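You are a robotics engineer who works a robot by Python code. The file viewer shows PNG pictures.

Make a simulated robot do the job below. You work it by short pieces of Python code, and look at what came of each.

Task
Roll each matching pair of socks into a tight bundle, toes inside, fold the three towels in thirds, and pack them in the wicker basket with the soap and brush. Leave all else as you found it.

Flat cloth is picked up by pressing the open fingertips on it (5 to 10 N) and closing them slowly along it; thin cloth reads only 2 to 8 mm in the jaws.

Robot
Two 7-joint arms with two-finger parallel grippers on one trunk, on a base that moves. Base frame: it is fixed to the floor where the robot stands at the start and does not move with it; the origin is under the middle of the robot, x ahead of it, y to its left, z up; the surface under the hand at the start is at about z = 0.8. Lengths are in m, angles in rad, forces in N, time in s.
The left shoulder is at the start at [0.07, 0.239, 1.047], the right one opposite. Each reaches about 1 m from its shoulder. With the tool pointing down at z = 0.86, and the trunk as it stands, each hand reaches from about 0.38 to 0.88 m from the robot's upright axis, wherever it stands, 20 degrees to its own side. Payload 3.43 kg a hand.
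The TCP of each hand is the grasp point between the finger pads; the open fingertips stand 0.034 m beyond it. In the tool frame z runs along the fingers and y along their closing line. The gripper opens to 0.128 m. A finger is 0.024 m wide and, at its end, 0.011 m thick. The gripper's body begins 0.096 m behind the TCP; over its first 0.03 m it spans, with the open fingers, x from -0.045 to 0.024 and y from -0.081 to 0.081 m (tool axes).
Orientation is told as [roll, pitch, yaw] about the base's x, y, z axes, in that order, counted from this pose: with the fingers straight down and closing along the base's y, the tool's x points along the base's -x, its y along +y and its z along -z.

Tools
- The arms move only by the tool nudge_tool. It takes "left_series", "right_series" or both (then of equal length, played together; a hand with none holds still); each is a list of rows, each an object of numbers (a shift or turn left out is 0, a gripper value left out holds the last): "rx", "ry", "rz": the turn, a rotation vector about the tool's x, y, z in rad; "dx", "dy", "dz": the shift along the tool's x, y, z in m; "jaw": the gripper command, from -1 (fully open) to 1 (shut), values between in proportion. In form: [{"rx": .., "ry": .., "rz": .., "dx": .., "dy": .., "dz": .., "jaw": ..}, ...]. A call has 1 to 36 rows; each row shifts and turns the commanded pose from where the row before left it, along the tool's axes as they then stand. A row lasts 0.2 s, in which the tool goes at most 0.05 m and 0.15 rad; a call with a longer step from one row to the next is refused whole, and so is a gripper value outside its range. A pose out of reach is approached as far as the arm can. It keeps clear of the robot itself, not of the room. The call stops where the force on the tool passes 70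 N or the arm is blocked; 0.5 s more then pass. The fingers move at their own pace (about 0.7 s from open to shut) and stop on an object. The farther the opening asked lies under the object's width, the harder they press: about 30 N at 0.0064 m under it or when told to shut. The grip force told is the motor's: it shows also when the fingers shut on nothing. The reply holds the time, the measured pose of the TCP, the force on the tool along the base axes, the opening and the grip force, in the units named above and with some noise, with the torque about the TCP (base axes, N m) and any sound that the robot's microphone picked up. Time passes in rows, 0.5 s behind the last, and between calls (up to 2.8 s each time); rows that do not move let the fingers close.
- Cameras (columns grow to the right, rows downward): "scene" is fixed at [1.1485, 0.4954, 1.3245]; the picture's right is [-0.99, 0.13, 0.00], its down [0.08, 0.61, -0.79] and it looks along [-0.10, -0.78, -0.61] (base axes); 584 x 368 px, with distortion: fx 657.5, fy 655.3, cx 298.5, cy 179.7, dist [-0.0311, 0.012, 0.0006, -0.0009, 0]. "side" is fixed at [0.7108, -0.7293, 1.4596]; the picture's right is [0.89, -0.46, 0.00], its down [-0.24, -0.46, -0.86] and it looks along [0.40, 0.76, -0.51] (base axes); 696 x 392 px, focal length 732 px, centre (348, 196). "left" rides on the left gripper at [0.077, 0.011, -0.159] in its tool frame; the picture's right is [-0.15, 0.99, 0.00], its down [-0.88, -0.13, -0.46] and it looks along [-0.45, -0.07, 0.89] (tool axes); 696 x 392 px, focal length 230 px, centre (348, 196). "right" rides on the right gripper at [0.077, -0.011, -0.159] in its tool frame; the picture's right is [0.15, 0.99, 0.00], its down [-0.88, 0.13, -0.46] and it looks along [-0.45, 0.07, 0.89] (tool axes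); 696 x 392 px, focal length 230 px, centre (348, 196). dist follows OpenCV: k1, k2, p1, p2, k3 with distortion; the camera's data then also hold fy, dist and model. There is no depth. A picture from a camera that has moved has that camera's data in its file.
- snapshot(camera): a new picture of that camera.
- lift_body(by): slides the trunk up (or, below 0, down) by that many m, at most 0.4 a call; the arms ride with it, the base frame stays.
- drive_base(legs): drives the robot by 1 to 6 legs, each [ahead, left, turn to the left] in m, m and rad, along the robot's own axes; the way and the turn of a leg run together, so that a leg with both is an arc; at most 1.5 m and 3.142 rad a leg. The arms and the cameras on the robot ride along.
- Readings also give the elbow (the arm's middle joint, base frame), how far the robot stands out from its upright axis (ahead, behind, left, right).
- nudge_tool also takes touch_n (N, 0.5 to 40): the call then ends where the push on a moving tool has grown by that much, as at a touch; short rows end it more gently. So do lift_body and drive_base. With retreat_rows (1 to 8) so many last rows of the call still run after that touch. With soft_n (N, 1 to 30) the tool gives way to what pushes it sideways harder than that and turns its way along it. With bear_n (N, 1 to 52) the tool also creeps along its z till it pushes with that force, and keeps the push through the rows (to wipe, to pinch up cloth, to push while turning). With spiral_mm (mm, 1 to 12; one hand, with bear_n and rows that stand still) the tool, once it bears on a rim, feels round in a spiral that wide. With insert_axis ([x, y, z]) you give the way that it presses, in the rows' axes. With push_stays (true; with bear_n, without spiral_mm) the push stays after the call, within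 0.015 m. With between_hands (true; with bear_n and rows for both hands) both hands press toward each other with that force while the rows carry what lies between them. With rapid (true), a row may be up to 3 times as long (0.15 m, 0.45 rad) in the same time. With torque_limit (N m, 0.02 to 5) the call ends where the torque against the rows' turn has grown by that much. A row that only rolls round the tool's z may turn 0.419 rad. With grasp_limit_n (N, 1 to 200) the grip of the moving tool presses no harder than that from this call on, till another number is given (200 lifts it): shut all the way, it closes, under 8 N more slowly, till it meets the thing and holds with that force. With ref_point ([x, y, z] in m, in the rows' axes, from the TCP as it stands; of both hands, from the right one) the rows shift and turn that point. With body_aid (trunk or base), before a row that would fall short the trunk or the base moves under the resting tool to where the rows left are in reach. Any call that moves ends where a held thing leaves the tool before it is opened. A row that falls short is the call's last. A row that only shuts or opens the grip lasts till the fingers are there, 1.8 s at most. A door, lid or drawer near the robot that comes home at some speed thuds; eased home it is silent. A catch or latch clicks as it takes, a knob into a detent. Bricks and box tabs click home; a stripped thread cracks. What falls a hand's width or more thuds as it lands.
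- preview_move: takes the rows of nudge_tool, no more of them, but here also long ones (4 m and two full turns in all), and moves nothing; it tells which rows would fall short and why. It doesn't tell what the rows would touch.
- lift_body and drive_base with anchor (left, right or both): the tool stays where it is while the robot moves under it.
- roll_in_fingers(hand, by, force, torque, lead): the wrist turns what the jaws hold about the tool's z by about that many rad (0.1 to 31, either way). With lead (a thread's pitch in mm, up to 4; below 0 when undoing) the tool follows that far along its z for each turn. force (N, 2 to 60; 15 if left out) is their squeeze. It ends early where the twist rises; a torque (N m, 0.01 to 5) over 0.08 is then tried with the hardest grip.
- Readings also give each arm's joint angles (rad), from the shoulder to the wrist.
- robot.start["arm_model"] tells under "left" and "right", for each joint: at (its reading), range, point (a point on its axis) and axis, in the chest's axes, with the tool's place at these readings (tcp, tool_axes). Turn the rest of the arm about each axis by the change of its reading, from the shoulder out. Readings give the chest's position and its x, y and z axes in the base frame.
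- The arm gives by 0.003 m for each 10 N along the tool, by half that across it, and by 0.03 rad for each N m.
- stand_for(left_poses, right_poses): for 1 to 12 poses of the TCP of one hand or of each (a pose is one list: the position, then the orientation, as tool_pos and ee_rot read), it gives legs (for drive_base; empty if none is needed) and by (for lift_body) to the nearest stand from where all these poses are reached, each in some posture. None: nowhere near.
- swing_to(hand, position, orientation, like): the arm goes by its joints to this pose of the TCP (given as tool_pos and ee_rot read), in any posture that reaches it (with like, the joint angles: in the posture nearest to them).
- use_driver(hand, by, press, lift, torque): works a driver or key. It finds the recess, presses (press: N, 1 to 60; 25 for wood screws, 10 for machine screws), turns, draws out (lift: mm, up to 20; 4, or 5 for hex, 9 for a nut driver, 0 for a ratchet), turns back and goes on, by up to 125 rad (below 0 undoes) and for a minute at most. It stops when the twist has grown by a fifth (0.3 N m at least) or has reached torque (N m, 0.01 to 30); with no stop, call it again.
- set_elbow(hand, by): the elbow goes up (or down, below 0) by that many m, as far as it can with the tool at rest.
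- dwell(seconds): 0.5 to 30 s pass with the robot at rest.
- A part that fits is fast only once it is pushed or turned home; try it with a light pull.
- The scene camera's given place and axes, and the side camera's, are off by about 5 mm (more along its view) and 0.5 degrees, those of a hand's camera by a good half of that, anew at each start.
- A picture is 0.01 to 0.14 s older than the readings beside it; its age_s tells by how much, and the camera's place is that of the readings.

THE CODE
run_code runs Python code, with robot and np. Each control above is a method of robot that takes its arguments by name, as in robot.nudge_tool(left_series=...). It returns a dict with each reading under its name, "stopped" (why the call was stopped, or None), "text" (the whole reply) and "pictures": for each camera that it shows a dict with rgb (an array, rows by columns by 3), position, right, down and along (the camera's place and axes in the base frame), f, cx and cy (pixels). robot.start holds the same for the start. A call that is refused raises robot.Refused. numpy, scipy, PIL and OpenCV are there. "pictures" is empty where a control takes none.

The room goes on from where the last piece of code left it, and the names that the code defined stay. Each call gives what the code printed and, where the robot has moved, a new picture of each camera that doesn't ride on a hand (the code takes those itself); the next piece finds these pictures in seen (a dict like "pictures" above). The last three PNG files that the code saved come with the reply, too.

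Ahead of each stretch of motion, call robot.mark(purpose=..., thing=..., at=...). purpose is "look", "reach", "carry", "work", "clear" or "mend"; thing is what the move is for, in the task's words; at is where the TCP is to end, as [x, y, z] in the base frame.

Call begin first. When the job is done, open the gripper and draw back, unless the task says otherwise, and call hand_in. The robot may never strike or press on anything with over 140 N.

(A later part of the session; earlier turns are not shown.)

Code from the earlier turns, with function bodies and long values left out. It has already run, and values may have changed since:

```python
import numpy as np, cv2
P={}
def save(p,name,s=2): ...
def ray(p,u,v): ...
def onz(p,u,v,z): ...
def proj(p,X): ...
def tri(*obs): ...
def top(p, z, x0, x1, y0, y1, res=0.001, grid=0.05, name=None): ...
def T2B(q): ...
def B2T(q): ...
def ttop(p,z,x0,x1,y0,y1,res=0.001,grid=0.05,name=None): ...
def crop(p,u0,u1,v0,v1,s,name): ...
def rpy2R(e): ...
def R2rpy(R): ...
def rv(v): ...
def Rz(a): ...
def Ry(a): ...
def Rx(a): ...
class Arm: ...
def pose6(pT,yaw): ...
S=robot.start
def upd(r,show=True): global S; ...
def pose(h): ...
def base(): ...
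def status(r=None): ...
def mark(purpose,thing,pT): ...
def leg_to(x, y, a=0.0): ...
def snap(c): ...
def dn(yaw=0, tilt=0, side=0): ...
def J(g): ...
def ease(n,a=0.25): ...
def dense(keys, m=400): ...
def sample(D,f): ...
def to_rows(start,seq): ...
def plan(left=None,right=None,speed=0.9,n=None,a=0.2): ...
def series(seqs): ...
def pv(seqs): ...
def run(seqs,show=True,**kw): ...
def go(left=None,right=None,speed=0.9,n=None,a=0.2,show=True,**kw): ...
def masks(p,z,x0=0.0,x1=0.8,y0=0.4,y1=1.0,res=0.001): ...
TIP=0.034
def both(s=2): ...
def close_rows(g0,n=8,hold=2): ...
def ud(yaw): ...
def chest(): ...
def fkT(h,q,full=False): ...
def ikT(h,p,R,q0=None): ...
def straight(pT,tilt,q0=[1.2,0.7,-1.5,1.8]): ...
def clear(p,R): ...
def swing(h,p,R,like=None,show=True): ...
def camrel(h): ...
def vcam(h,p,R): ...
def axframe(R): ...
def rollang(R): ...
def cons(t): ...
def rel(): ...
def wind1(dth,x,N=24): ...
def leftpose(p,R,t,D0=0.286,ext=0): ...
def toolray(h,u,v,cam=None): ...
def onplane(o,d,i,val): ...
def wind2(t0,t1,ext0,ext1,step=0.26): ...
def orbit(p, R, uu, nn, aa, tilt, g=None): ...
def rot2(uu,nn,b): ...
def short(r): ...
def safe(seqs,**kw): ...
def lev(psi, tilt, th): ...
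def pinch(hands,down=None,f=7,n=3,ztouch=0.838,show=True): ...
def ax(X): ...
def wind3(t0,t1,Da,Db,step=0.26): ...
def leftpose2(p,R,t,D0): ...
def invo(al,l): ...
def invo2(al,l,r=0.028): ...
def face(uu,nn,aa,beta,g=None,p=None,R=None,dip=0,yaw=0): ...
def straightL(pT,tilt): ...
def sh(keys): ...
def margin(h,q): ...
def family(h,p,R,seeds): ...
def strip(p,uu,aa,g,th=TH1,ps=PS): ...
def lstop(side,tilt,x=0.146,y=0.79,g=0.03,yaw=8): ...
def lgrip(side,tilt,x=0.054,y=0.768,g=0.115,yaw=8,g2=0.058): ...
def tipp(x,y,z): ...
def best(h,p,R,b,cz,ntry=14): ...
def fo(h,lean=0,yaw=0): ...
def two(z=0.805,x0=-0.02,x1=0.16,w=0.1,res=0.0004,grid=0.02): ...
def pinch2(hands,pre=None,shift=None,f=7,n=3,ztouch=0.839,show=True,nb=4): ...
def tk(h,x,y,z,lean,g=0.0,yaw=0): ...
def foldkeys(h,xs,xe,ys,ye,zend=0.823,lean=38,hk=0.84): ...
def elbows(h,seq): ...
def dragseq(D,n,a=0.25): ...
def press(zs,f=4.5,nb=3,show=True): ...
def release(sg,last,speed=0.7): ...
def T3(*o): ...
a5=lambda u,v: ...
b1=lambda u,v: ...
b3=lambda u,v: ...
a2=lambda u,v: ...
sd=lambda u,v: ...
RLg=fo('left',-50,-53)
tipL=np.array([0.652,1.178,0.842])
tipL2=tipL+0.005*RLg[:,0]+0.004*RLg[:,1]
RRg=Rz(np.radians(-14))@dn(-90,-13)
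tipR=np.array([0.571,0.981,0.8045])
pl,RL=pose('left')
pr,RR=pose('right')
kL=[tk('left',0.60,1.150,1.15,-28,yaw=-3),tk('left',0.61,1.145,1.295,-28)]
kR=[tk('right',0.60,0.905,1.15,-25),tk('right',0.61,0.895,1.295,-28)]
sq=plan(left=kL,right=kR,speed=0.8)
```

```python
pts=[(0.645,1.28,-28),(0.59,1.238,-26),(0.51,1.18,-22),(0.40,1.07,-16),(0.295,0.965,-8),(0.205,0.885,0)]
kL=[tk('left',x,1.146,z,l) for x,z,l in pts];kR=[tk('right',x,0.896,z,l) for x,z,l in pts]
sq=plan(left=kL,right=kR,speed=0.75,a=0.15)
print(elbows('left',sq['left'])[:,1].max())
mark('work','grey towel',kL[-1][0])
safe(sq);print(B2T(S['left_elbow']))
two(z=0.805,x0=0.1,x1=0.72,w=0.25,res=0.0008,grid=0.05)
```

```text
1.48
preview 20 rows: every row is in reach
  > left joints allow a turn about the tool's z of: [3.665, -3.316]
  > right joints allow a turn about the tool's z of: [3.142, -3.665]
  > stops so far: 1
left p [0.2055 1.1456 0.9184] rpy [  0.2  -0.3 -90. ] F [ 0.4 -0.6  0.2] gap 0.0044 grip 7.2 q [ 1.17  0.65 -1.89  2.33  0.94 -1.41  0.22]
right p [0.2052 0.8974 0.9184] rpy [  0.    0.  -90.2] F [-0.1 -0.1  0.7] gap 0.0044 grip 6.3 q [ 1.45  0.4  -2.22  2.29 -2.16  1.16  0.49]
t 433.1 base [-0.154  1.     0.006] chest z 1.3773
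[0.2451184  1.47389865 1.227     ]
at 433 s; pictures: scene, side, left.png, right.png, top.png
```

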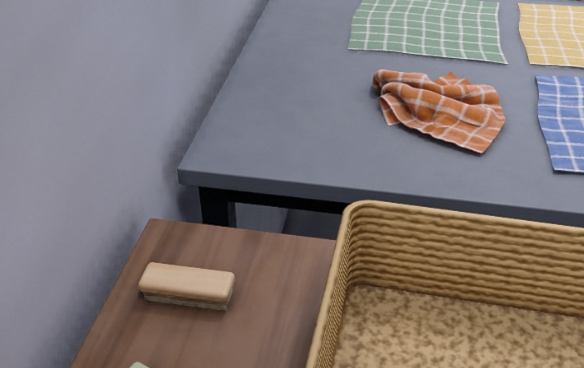

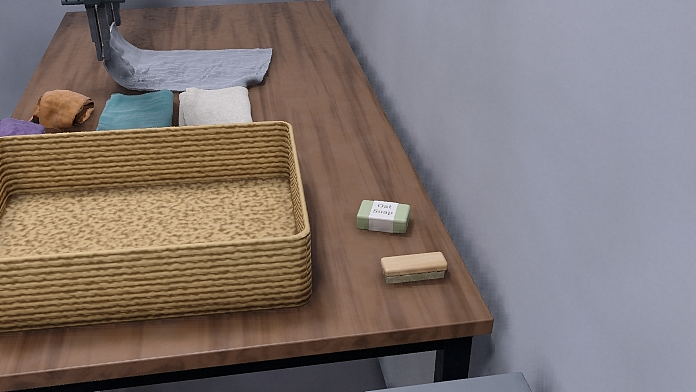

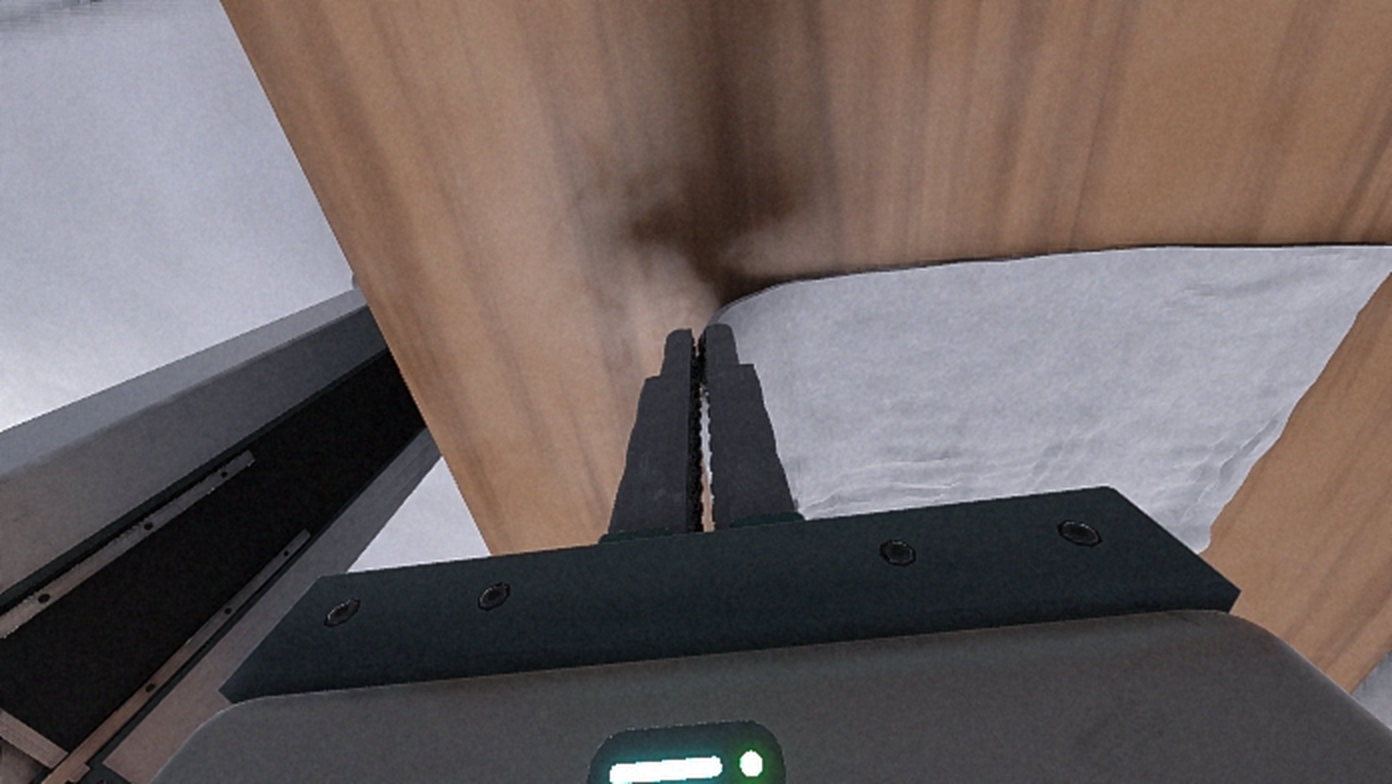

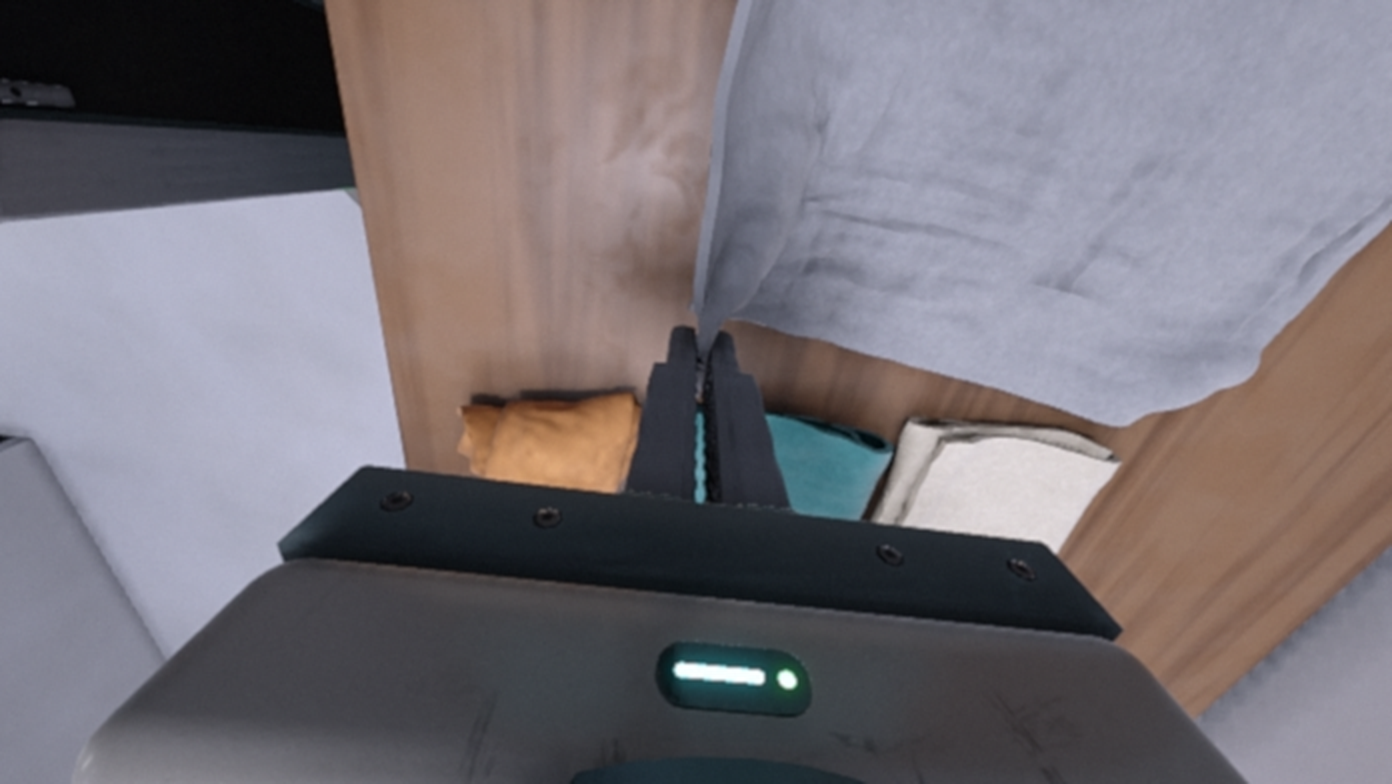

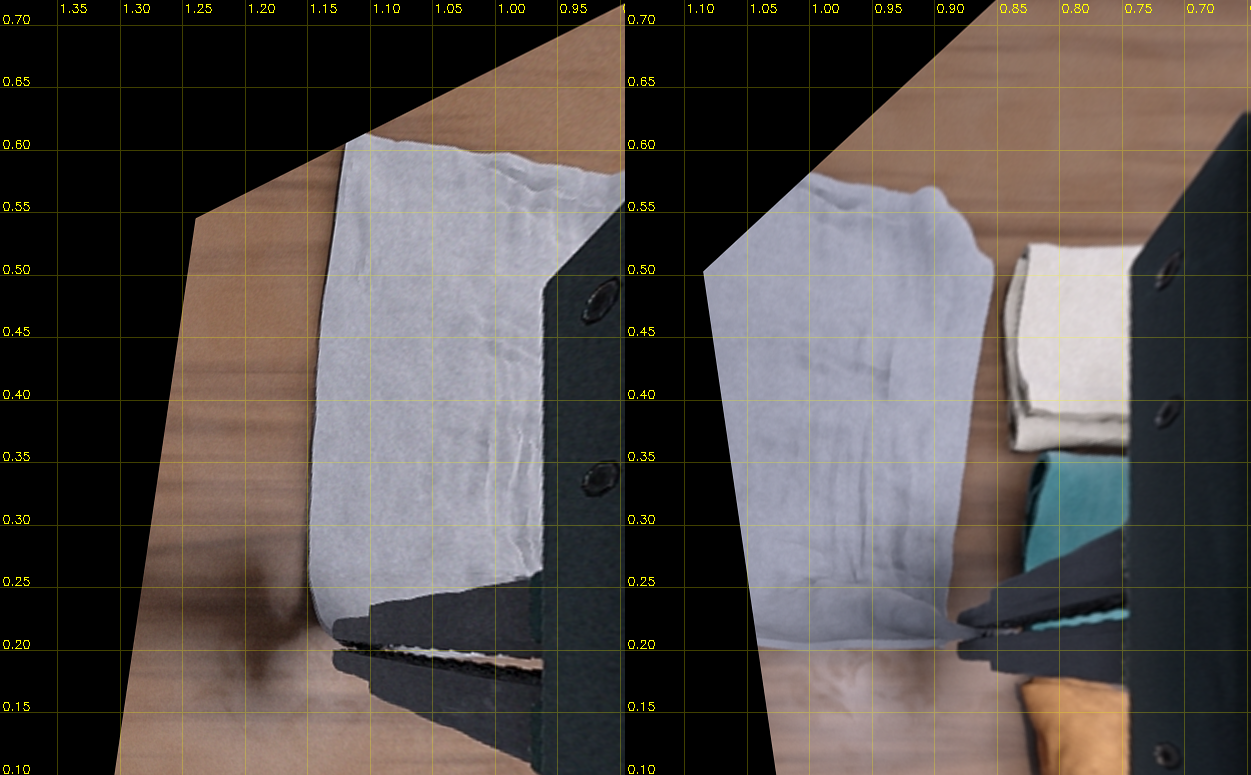

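```python
pts=[(0.258,0.912,6,0.25),(0.318,0.918,15,0.5),(0.378,0.892,25,0.75),(0.418,0.852,33,0.92),(0.436,0.823,37,1.0)]
kL=[tk('left',x,1.146-0.021*w,z,l,yaw=-6*w) for x,z,l,w in pts];kR=[tk('right',x-0.021*w**0.7,0.897-0.02*w,z,l,yaw=-6*w) for x,z,l,w in pts]
mark('work','grey towel',kL[-1][0])
safe(plan(left=kL,right=kR,speed=0.55))
two(z=0.81,x0=0.22,x1=0.66,w=0.14,res=0.0005)
```

```text
preview 14 rows: every row is in reach
  > left joints allow a turn about the tool's z of: [1.571, -4.363]
  > right joints allow a turn about the tool's z of: [4.189, -1.92]
  > stops so far: 1
left p [0.4592 1.1213 0.8485] rpy [-37.1   0.2 -96.1] F [ 2.4  0.7 -0.5] gap 0.004 grip 6.0 q [ 1.12 -0.1  -1.72  0.16  1.7  -1.75 -1.4 ]
right p [0.4361 0.8747 0.8502] rpy [-36.9   0.  -96.2] F [ 0.2 -0.7 -1.1] gap 0.0044 grip 5.8 q [ 1.23  0.15 -1.99  0.71 -1.04  1.52 -0.99]
t 436.6 base [-0.154  1.001  0.006] chest z 1.3769
at 437 s; pictures: scene, side, left.png, right.png, top.png
```

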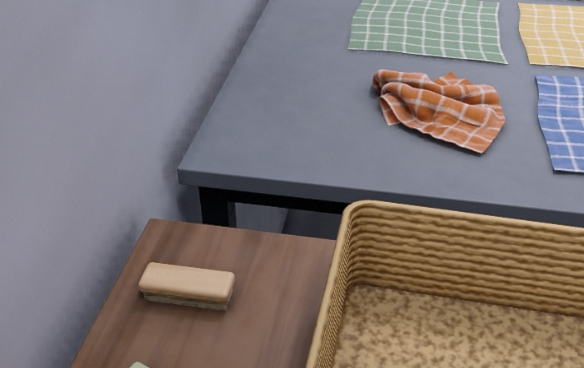

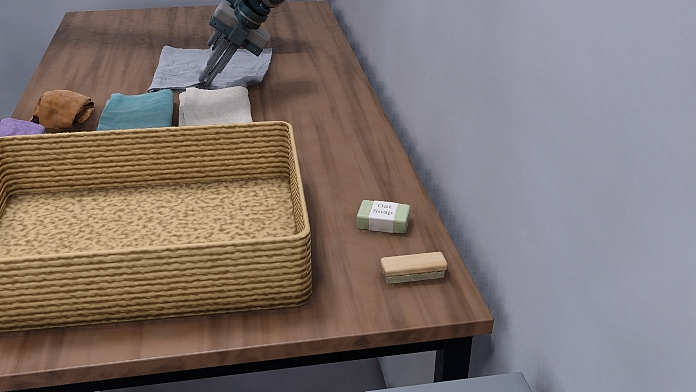

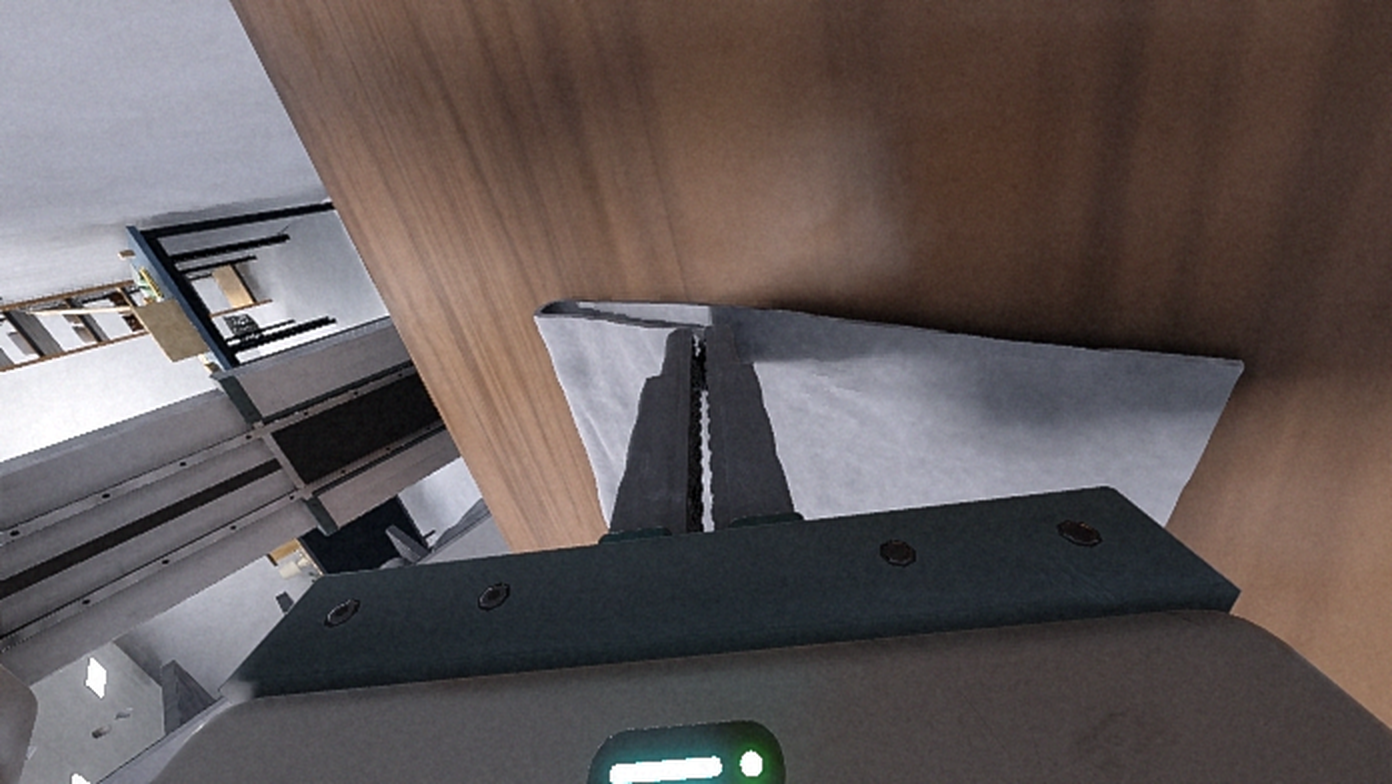

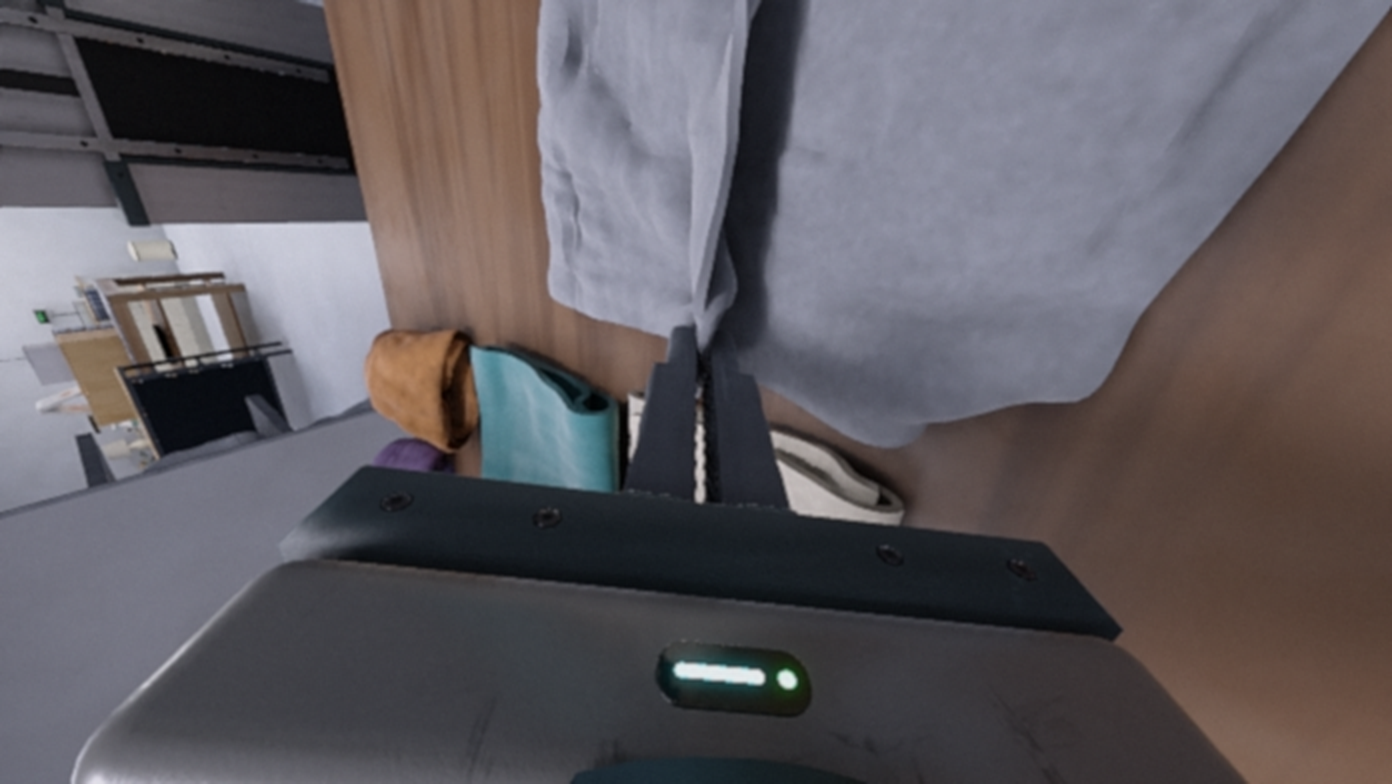

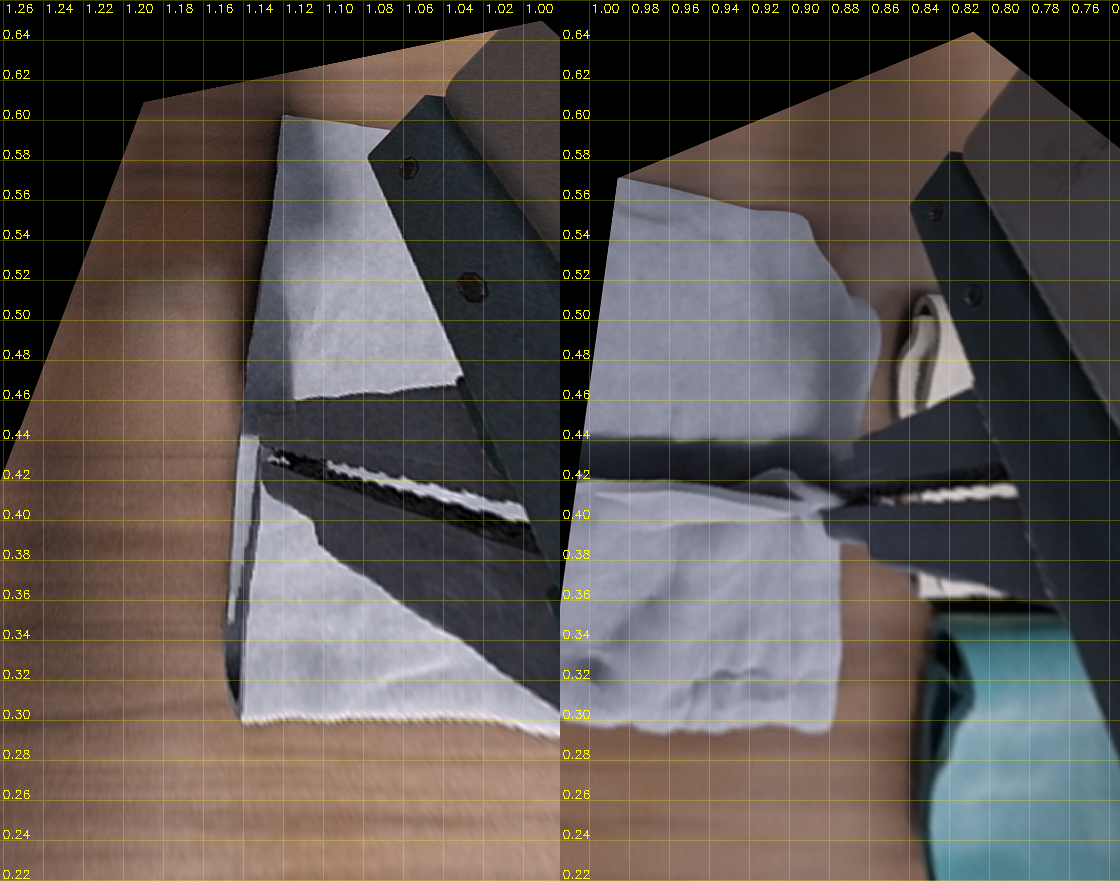

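```python
last={'left':[tk('left',0.52,1.108,0.875,4,0.036,yaw=-6)],'right':[tk('right',0.49,0.885,0.875,4,0.036,yaw=-6)]}
def release(sg,last,speed=0.7,yaw=0):
    seq={};ks={}
    for h in('left','right'):
        p,R=pose(h);t=p+TIP*R[:,2];l0=np.degrees(np.arccos(abs(R[2,2])));d=np.array([np.cos(np.radians(yaw)),np.sin(np.radians(yaw)),0])*sg
        f=lambda s,dz,l,g:tk(h,*(t+d*s+[0,0,dz]),sg*l,g,yaw=yaw)
        seq[h]=[(p,R,0.016),f(0.008,0.001,l0-7,0.026),f(0.018,0.001,l0-14,0.036)]
        ks[h]=dense([seq[h][-1],f(0.04,0.018,14,0.036)]+last[h])
    n=int(np.ceil(max(d[0][-1] for d in ks.values())/speed))
    f=np.arange(1,n+1)/n;f=1-(1-f)**1.3
    for h in seq: seq[h]+=sample(ks[h],f)
    return seq
mark('reach','grey towel',last['left'][-1][0])
safe(release(1,last,yaw=-6))
two(z=0.808,x0=0.26,x1=0.66,w=0.15,res=0.0005)
```

```text
preview 7 rows: every row is in reach
  > left joints allow a turn about the tool's z of: [2.094, -3.84]
  > right joints allow a turn about the tool's z of: [3.491, -2.443]
  > stops so far: 1
left p [0.5177 1.1092 0.9114] rpy [ -3.9   0.  -96. ] F [ 0.3  0.3 -0.3] gap 0.0361 grip 0.0 q [ 1.31  0.33 -1.74  1.23  1.46 -1.29 -0.74]
right p [0.4925 0.8845 0.9097] rpy [ -4.1   0.1 -95.8] F [-0.3  0.3 -0.3] gap 0.0363 grip 0.0 q [ 1.51  0.31 -2.14  1.35 -1.43  1.01 -0.47]
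t 439.1 base [-0.154  1.     0.006] chest z 1.3767
at 439 s; pictures: scene, side, left.png, right.png, top.png
```

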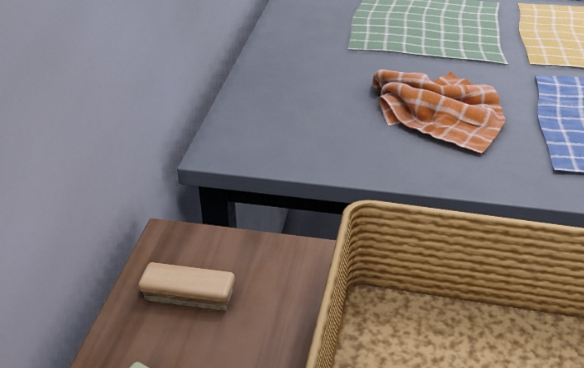

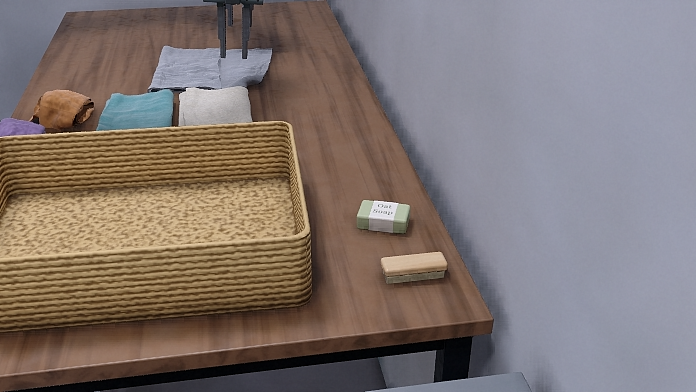

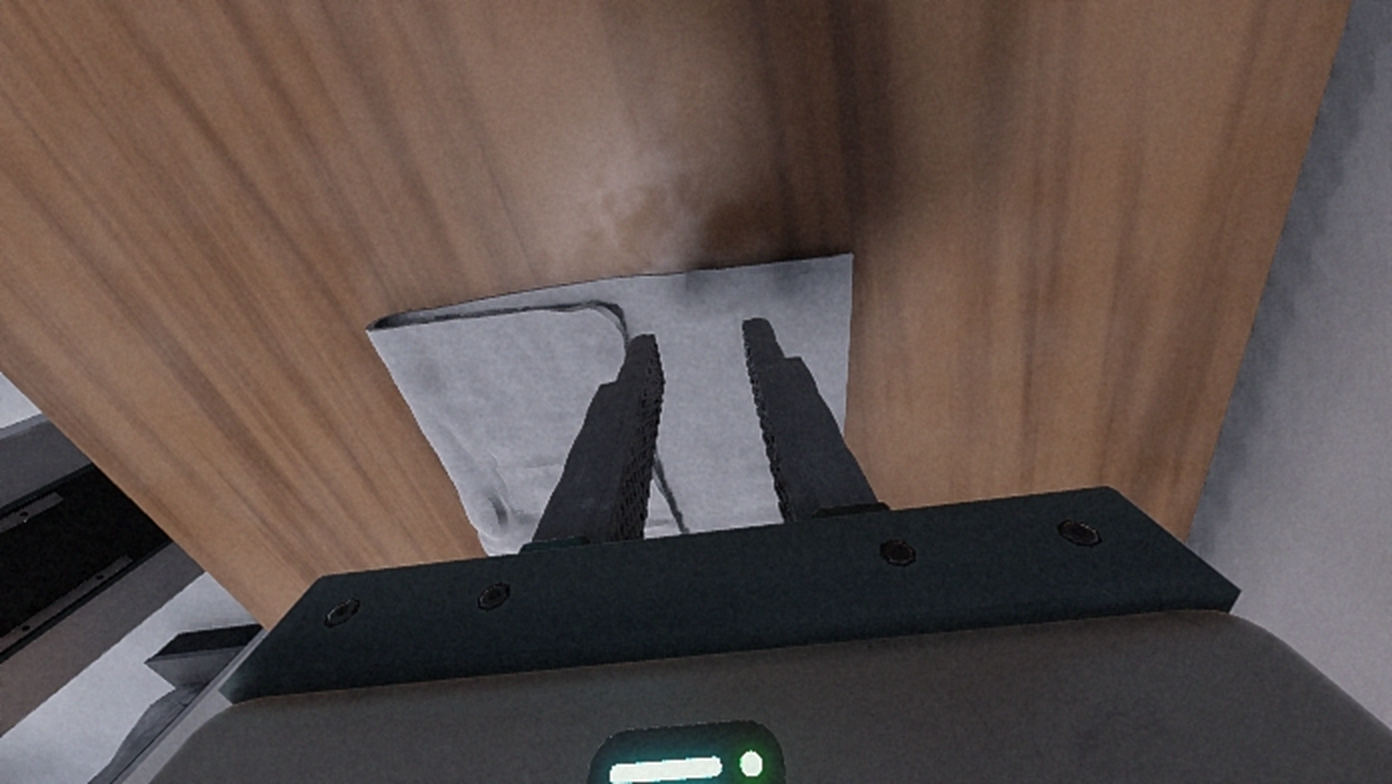

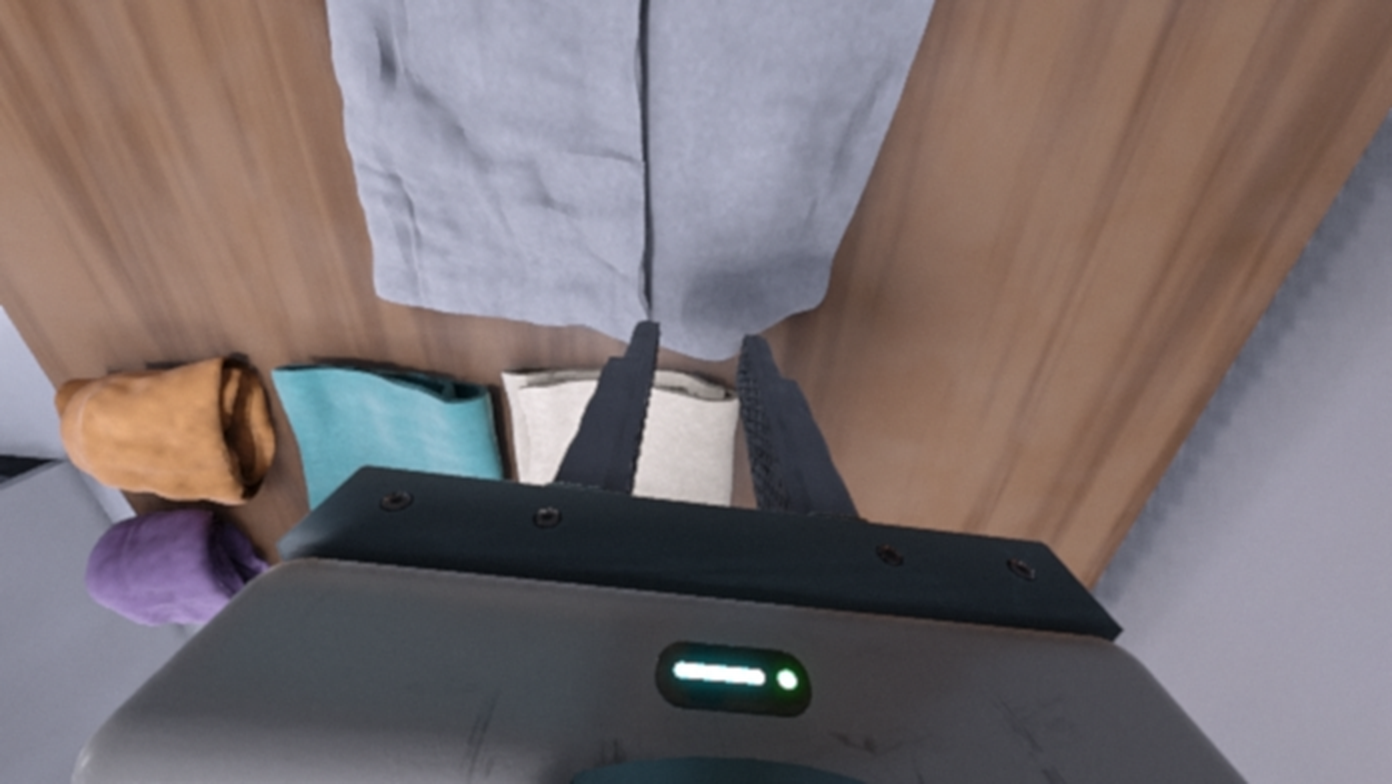

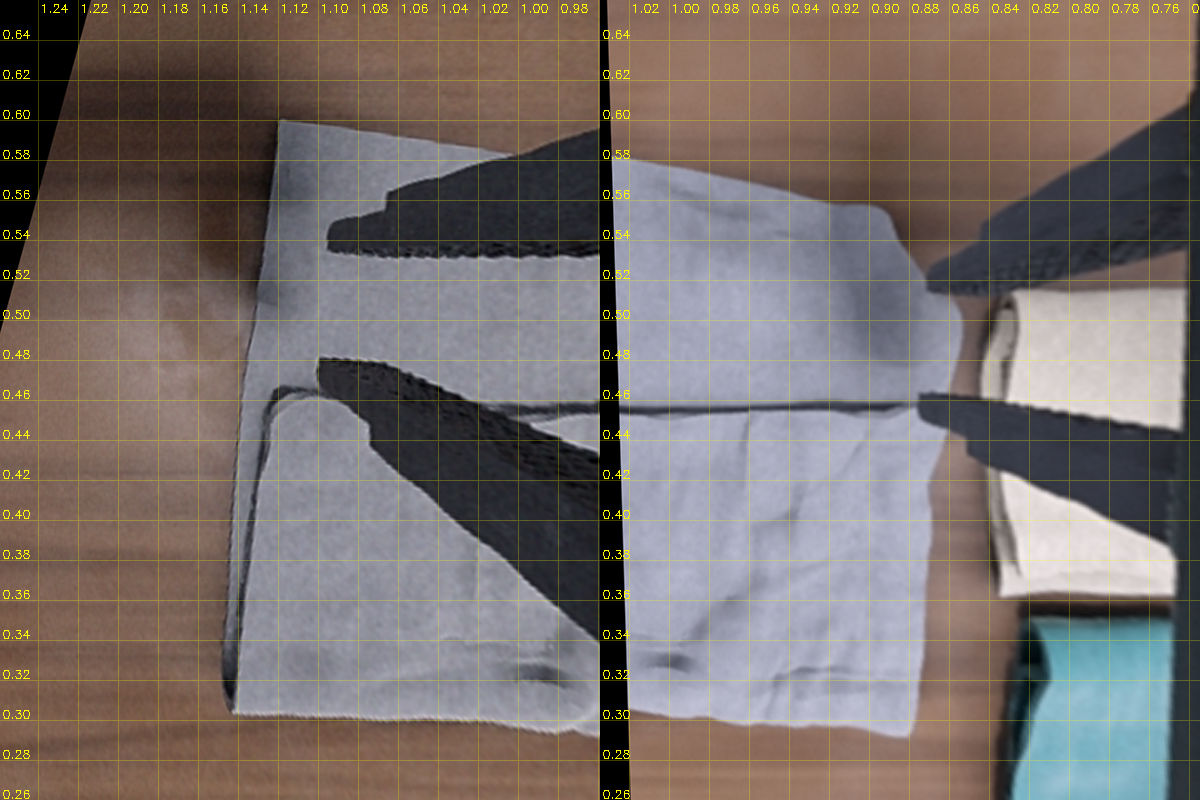

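```python
mark('reach','grey towel',[0.57,1.1,0.85])
safe(plan(left=[tk('left',0.56,1.101,0.845,1,0.036,yaw=-8),tk('left',0.570,1.100,0.817,0,0.036,yaw=-8)],right=[tk('right',0.523,0.898,0.848,2,0.034,yaw=-10),tk('right',0.530,0.902,0.823,-2,0.034,yaw=-10)],speed=0.6))
two(z=0.807,x0=0.44,x1=0.64,w=0.1,res=0.0003)
```

```text
preview 4 rows: every row is in reach
  > left joints allow a turn about the tool's z of: [1.92, -4.014]
  > right joints allow a turn about the tool's z of: [3.491, -2.443]
  > stops so far: 1
left p [0.5702 1.1013 0.8506] rpy [  0.   -0.1 -98.1] F [ 0.4 -0.4  0.1] gap 0.0361 grip 0.0 q [ 1.22  0.19 -1.74  0.88  1.44 -1.17 -0.96]
right p [0.5291 0.902  0.8562] rpy [ 1.800e+00  1.000e-01 -1.001e+02] F [0.7 0.3 0.8] gap 0.0334 grip 0.0 q [ 1.41  0.22 -2.16  1.17 -1.51  0.92 -0.4 ]
t 441.1 base [-0.154  1.     0.006] chest z 1.3772
at 441 s; pictures: scene, side, left.png, right.png, top.png
```

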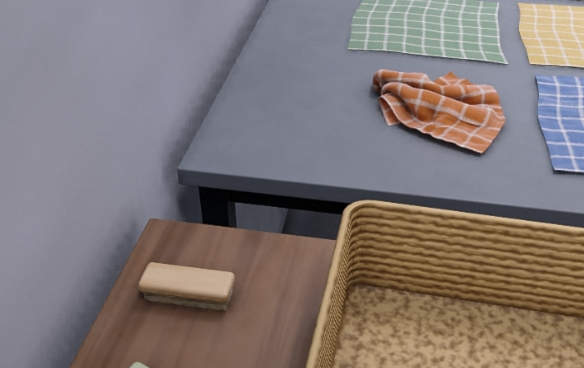

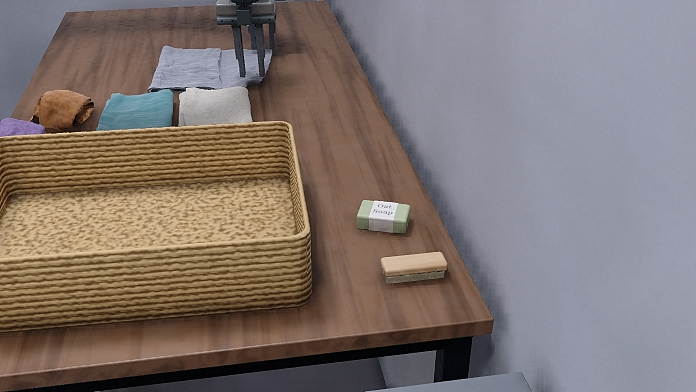

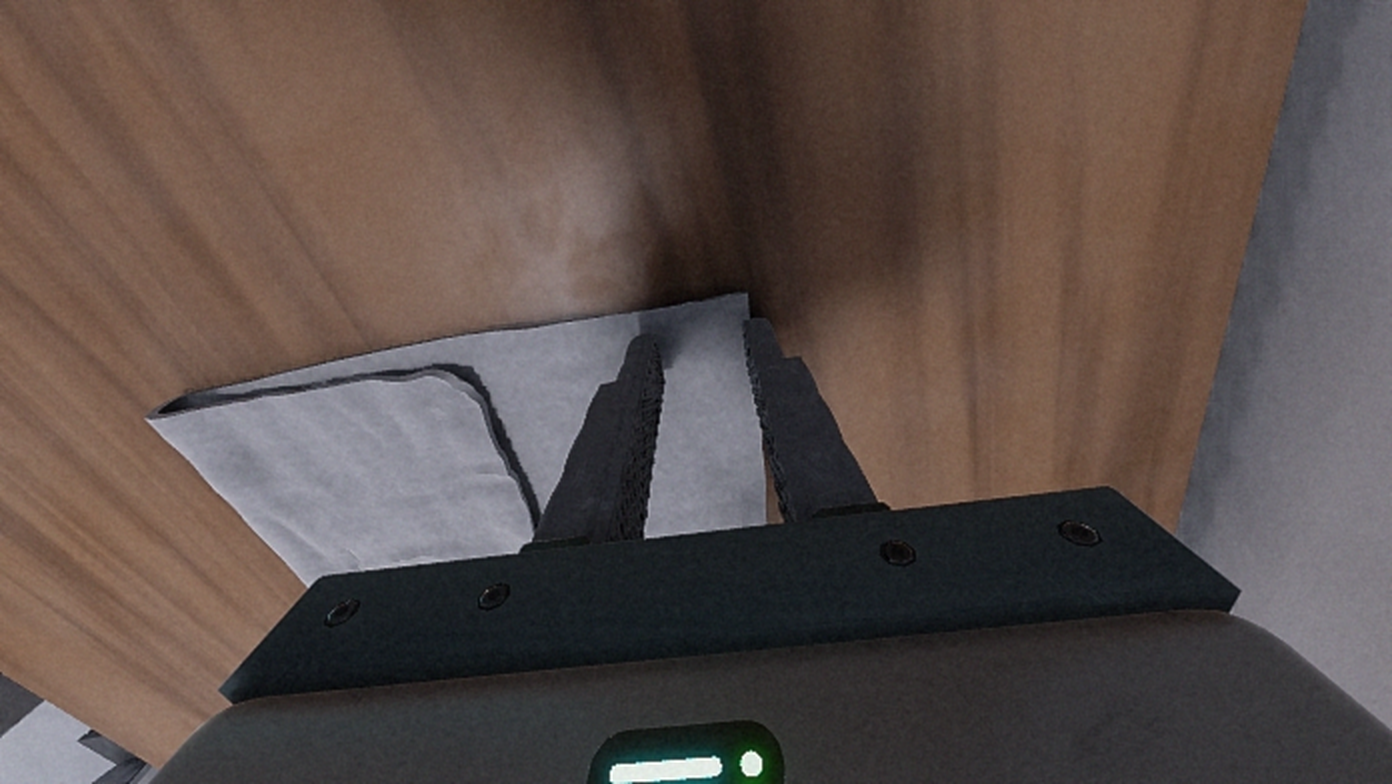

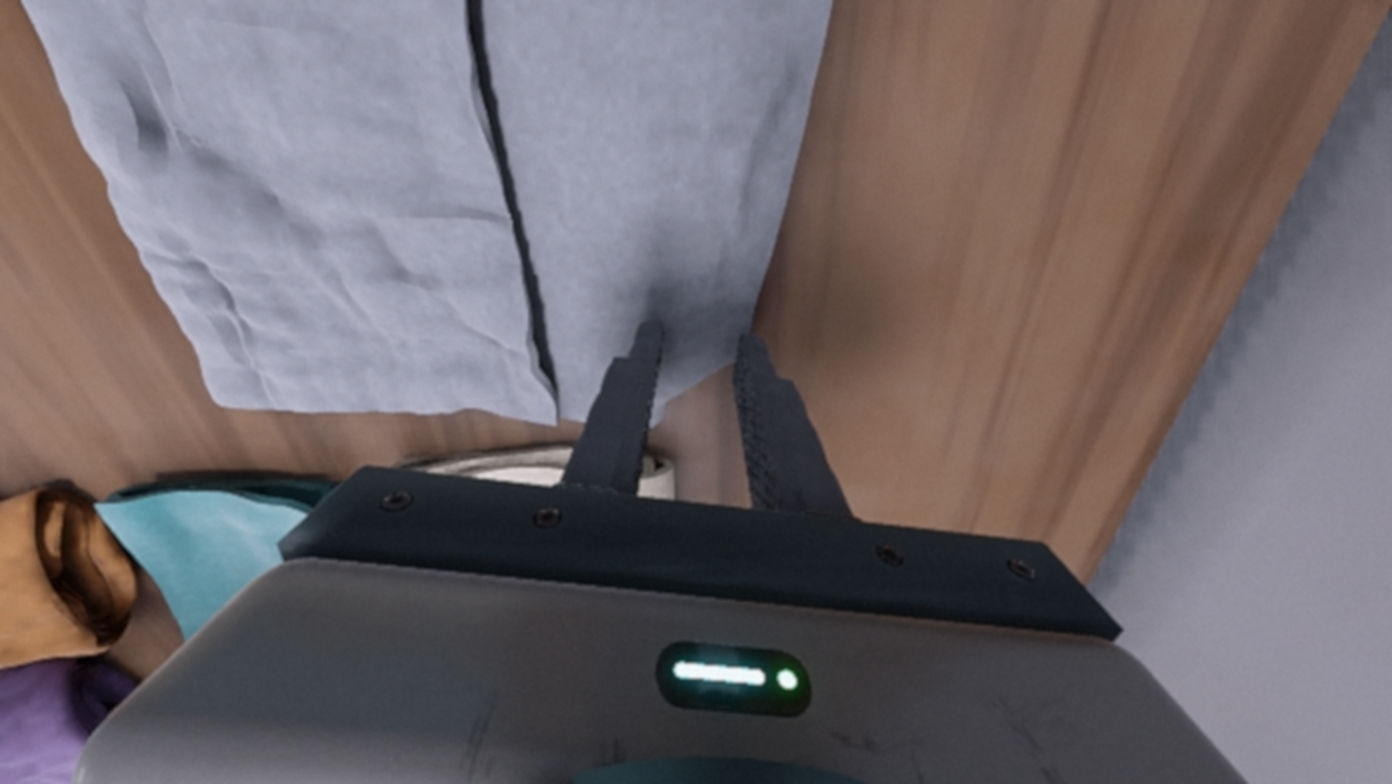

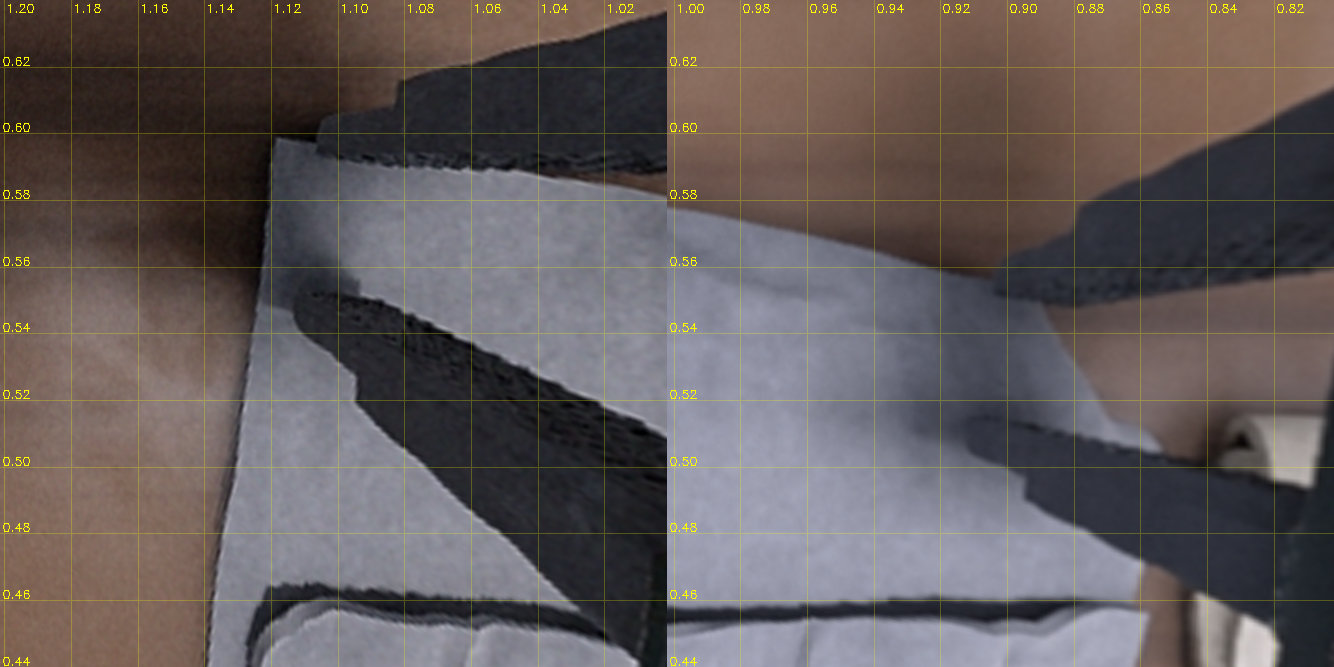

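```python
mark('work','grey towel',[0.34,1.12,0.855])
pinch2(['left','right'],pre={'left':[0,0],'right':[0,0]},shift=[-0.84,0.13],ztouch=0.8395,nb=5)
both()
crop(P['right'],270,430,80,240,6,'a.png')
```

```text
> left joints allow a turn about the tool's z of: [1.92, -4.014]
  > right joints allow a turn about the tool's z of: [3.491, -2.443]
  > stops so far: 1
left p [0.5706 1.1004 0.8374] rpy [  0.   -0.1 -98. ] F [0.1 0.3 8.3] gap 0.0361 grip 0.1 q [ 1.19  0.17 -1.73  0.82  1.44 -1.15 -0.99]
right p [0.5294 0.9026 0.8393] rpy [   2.1   -0.2 -100.1] F [ 1.2 -0.5  8.4] gap 0.033 grip 0.1 q [ 1.38  0.2  -2.16  1.12 -1.52  0.91 -0.42]
t 442.6 base [-0.154  1.     0.006] chest z 1.3772
  > left joints allow a turn about the tool's z of: [1.92, -4.014]
  > right joints allow a turn about the tool's z of: [3.491, -2.618]
  > stops so far: 1
left p [0.5571 1.1021 0.8377] rpy [  0.4   0.  -97.6] F [2.1 0.  7.3] gap 0.0042 grip 30.2 q [ 1.2   0.21 -1.74  0.93  1.4  -1.15 -0.91]
right p [0.5158 0.9052 0.8399] rpy [   2.5   -0.2 -100. ] F [1.5 0.3 6.9] gap 0.0044 grip 30.1 q [ 1.39  0.21 -2.18  1.19 -1.56  0.9  -0.35]
t 444.0 base [-0.154  1.     0.006] chest z 1.3773
at 444 s; pictures: scene, side, left.png, right.png, a.png
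```

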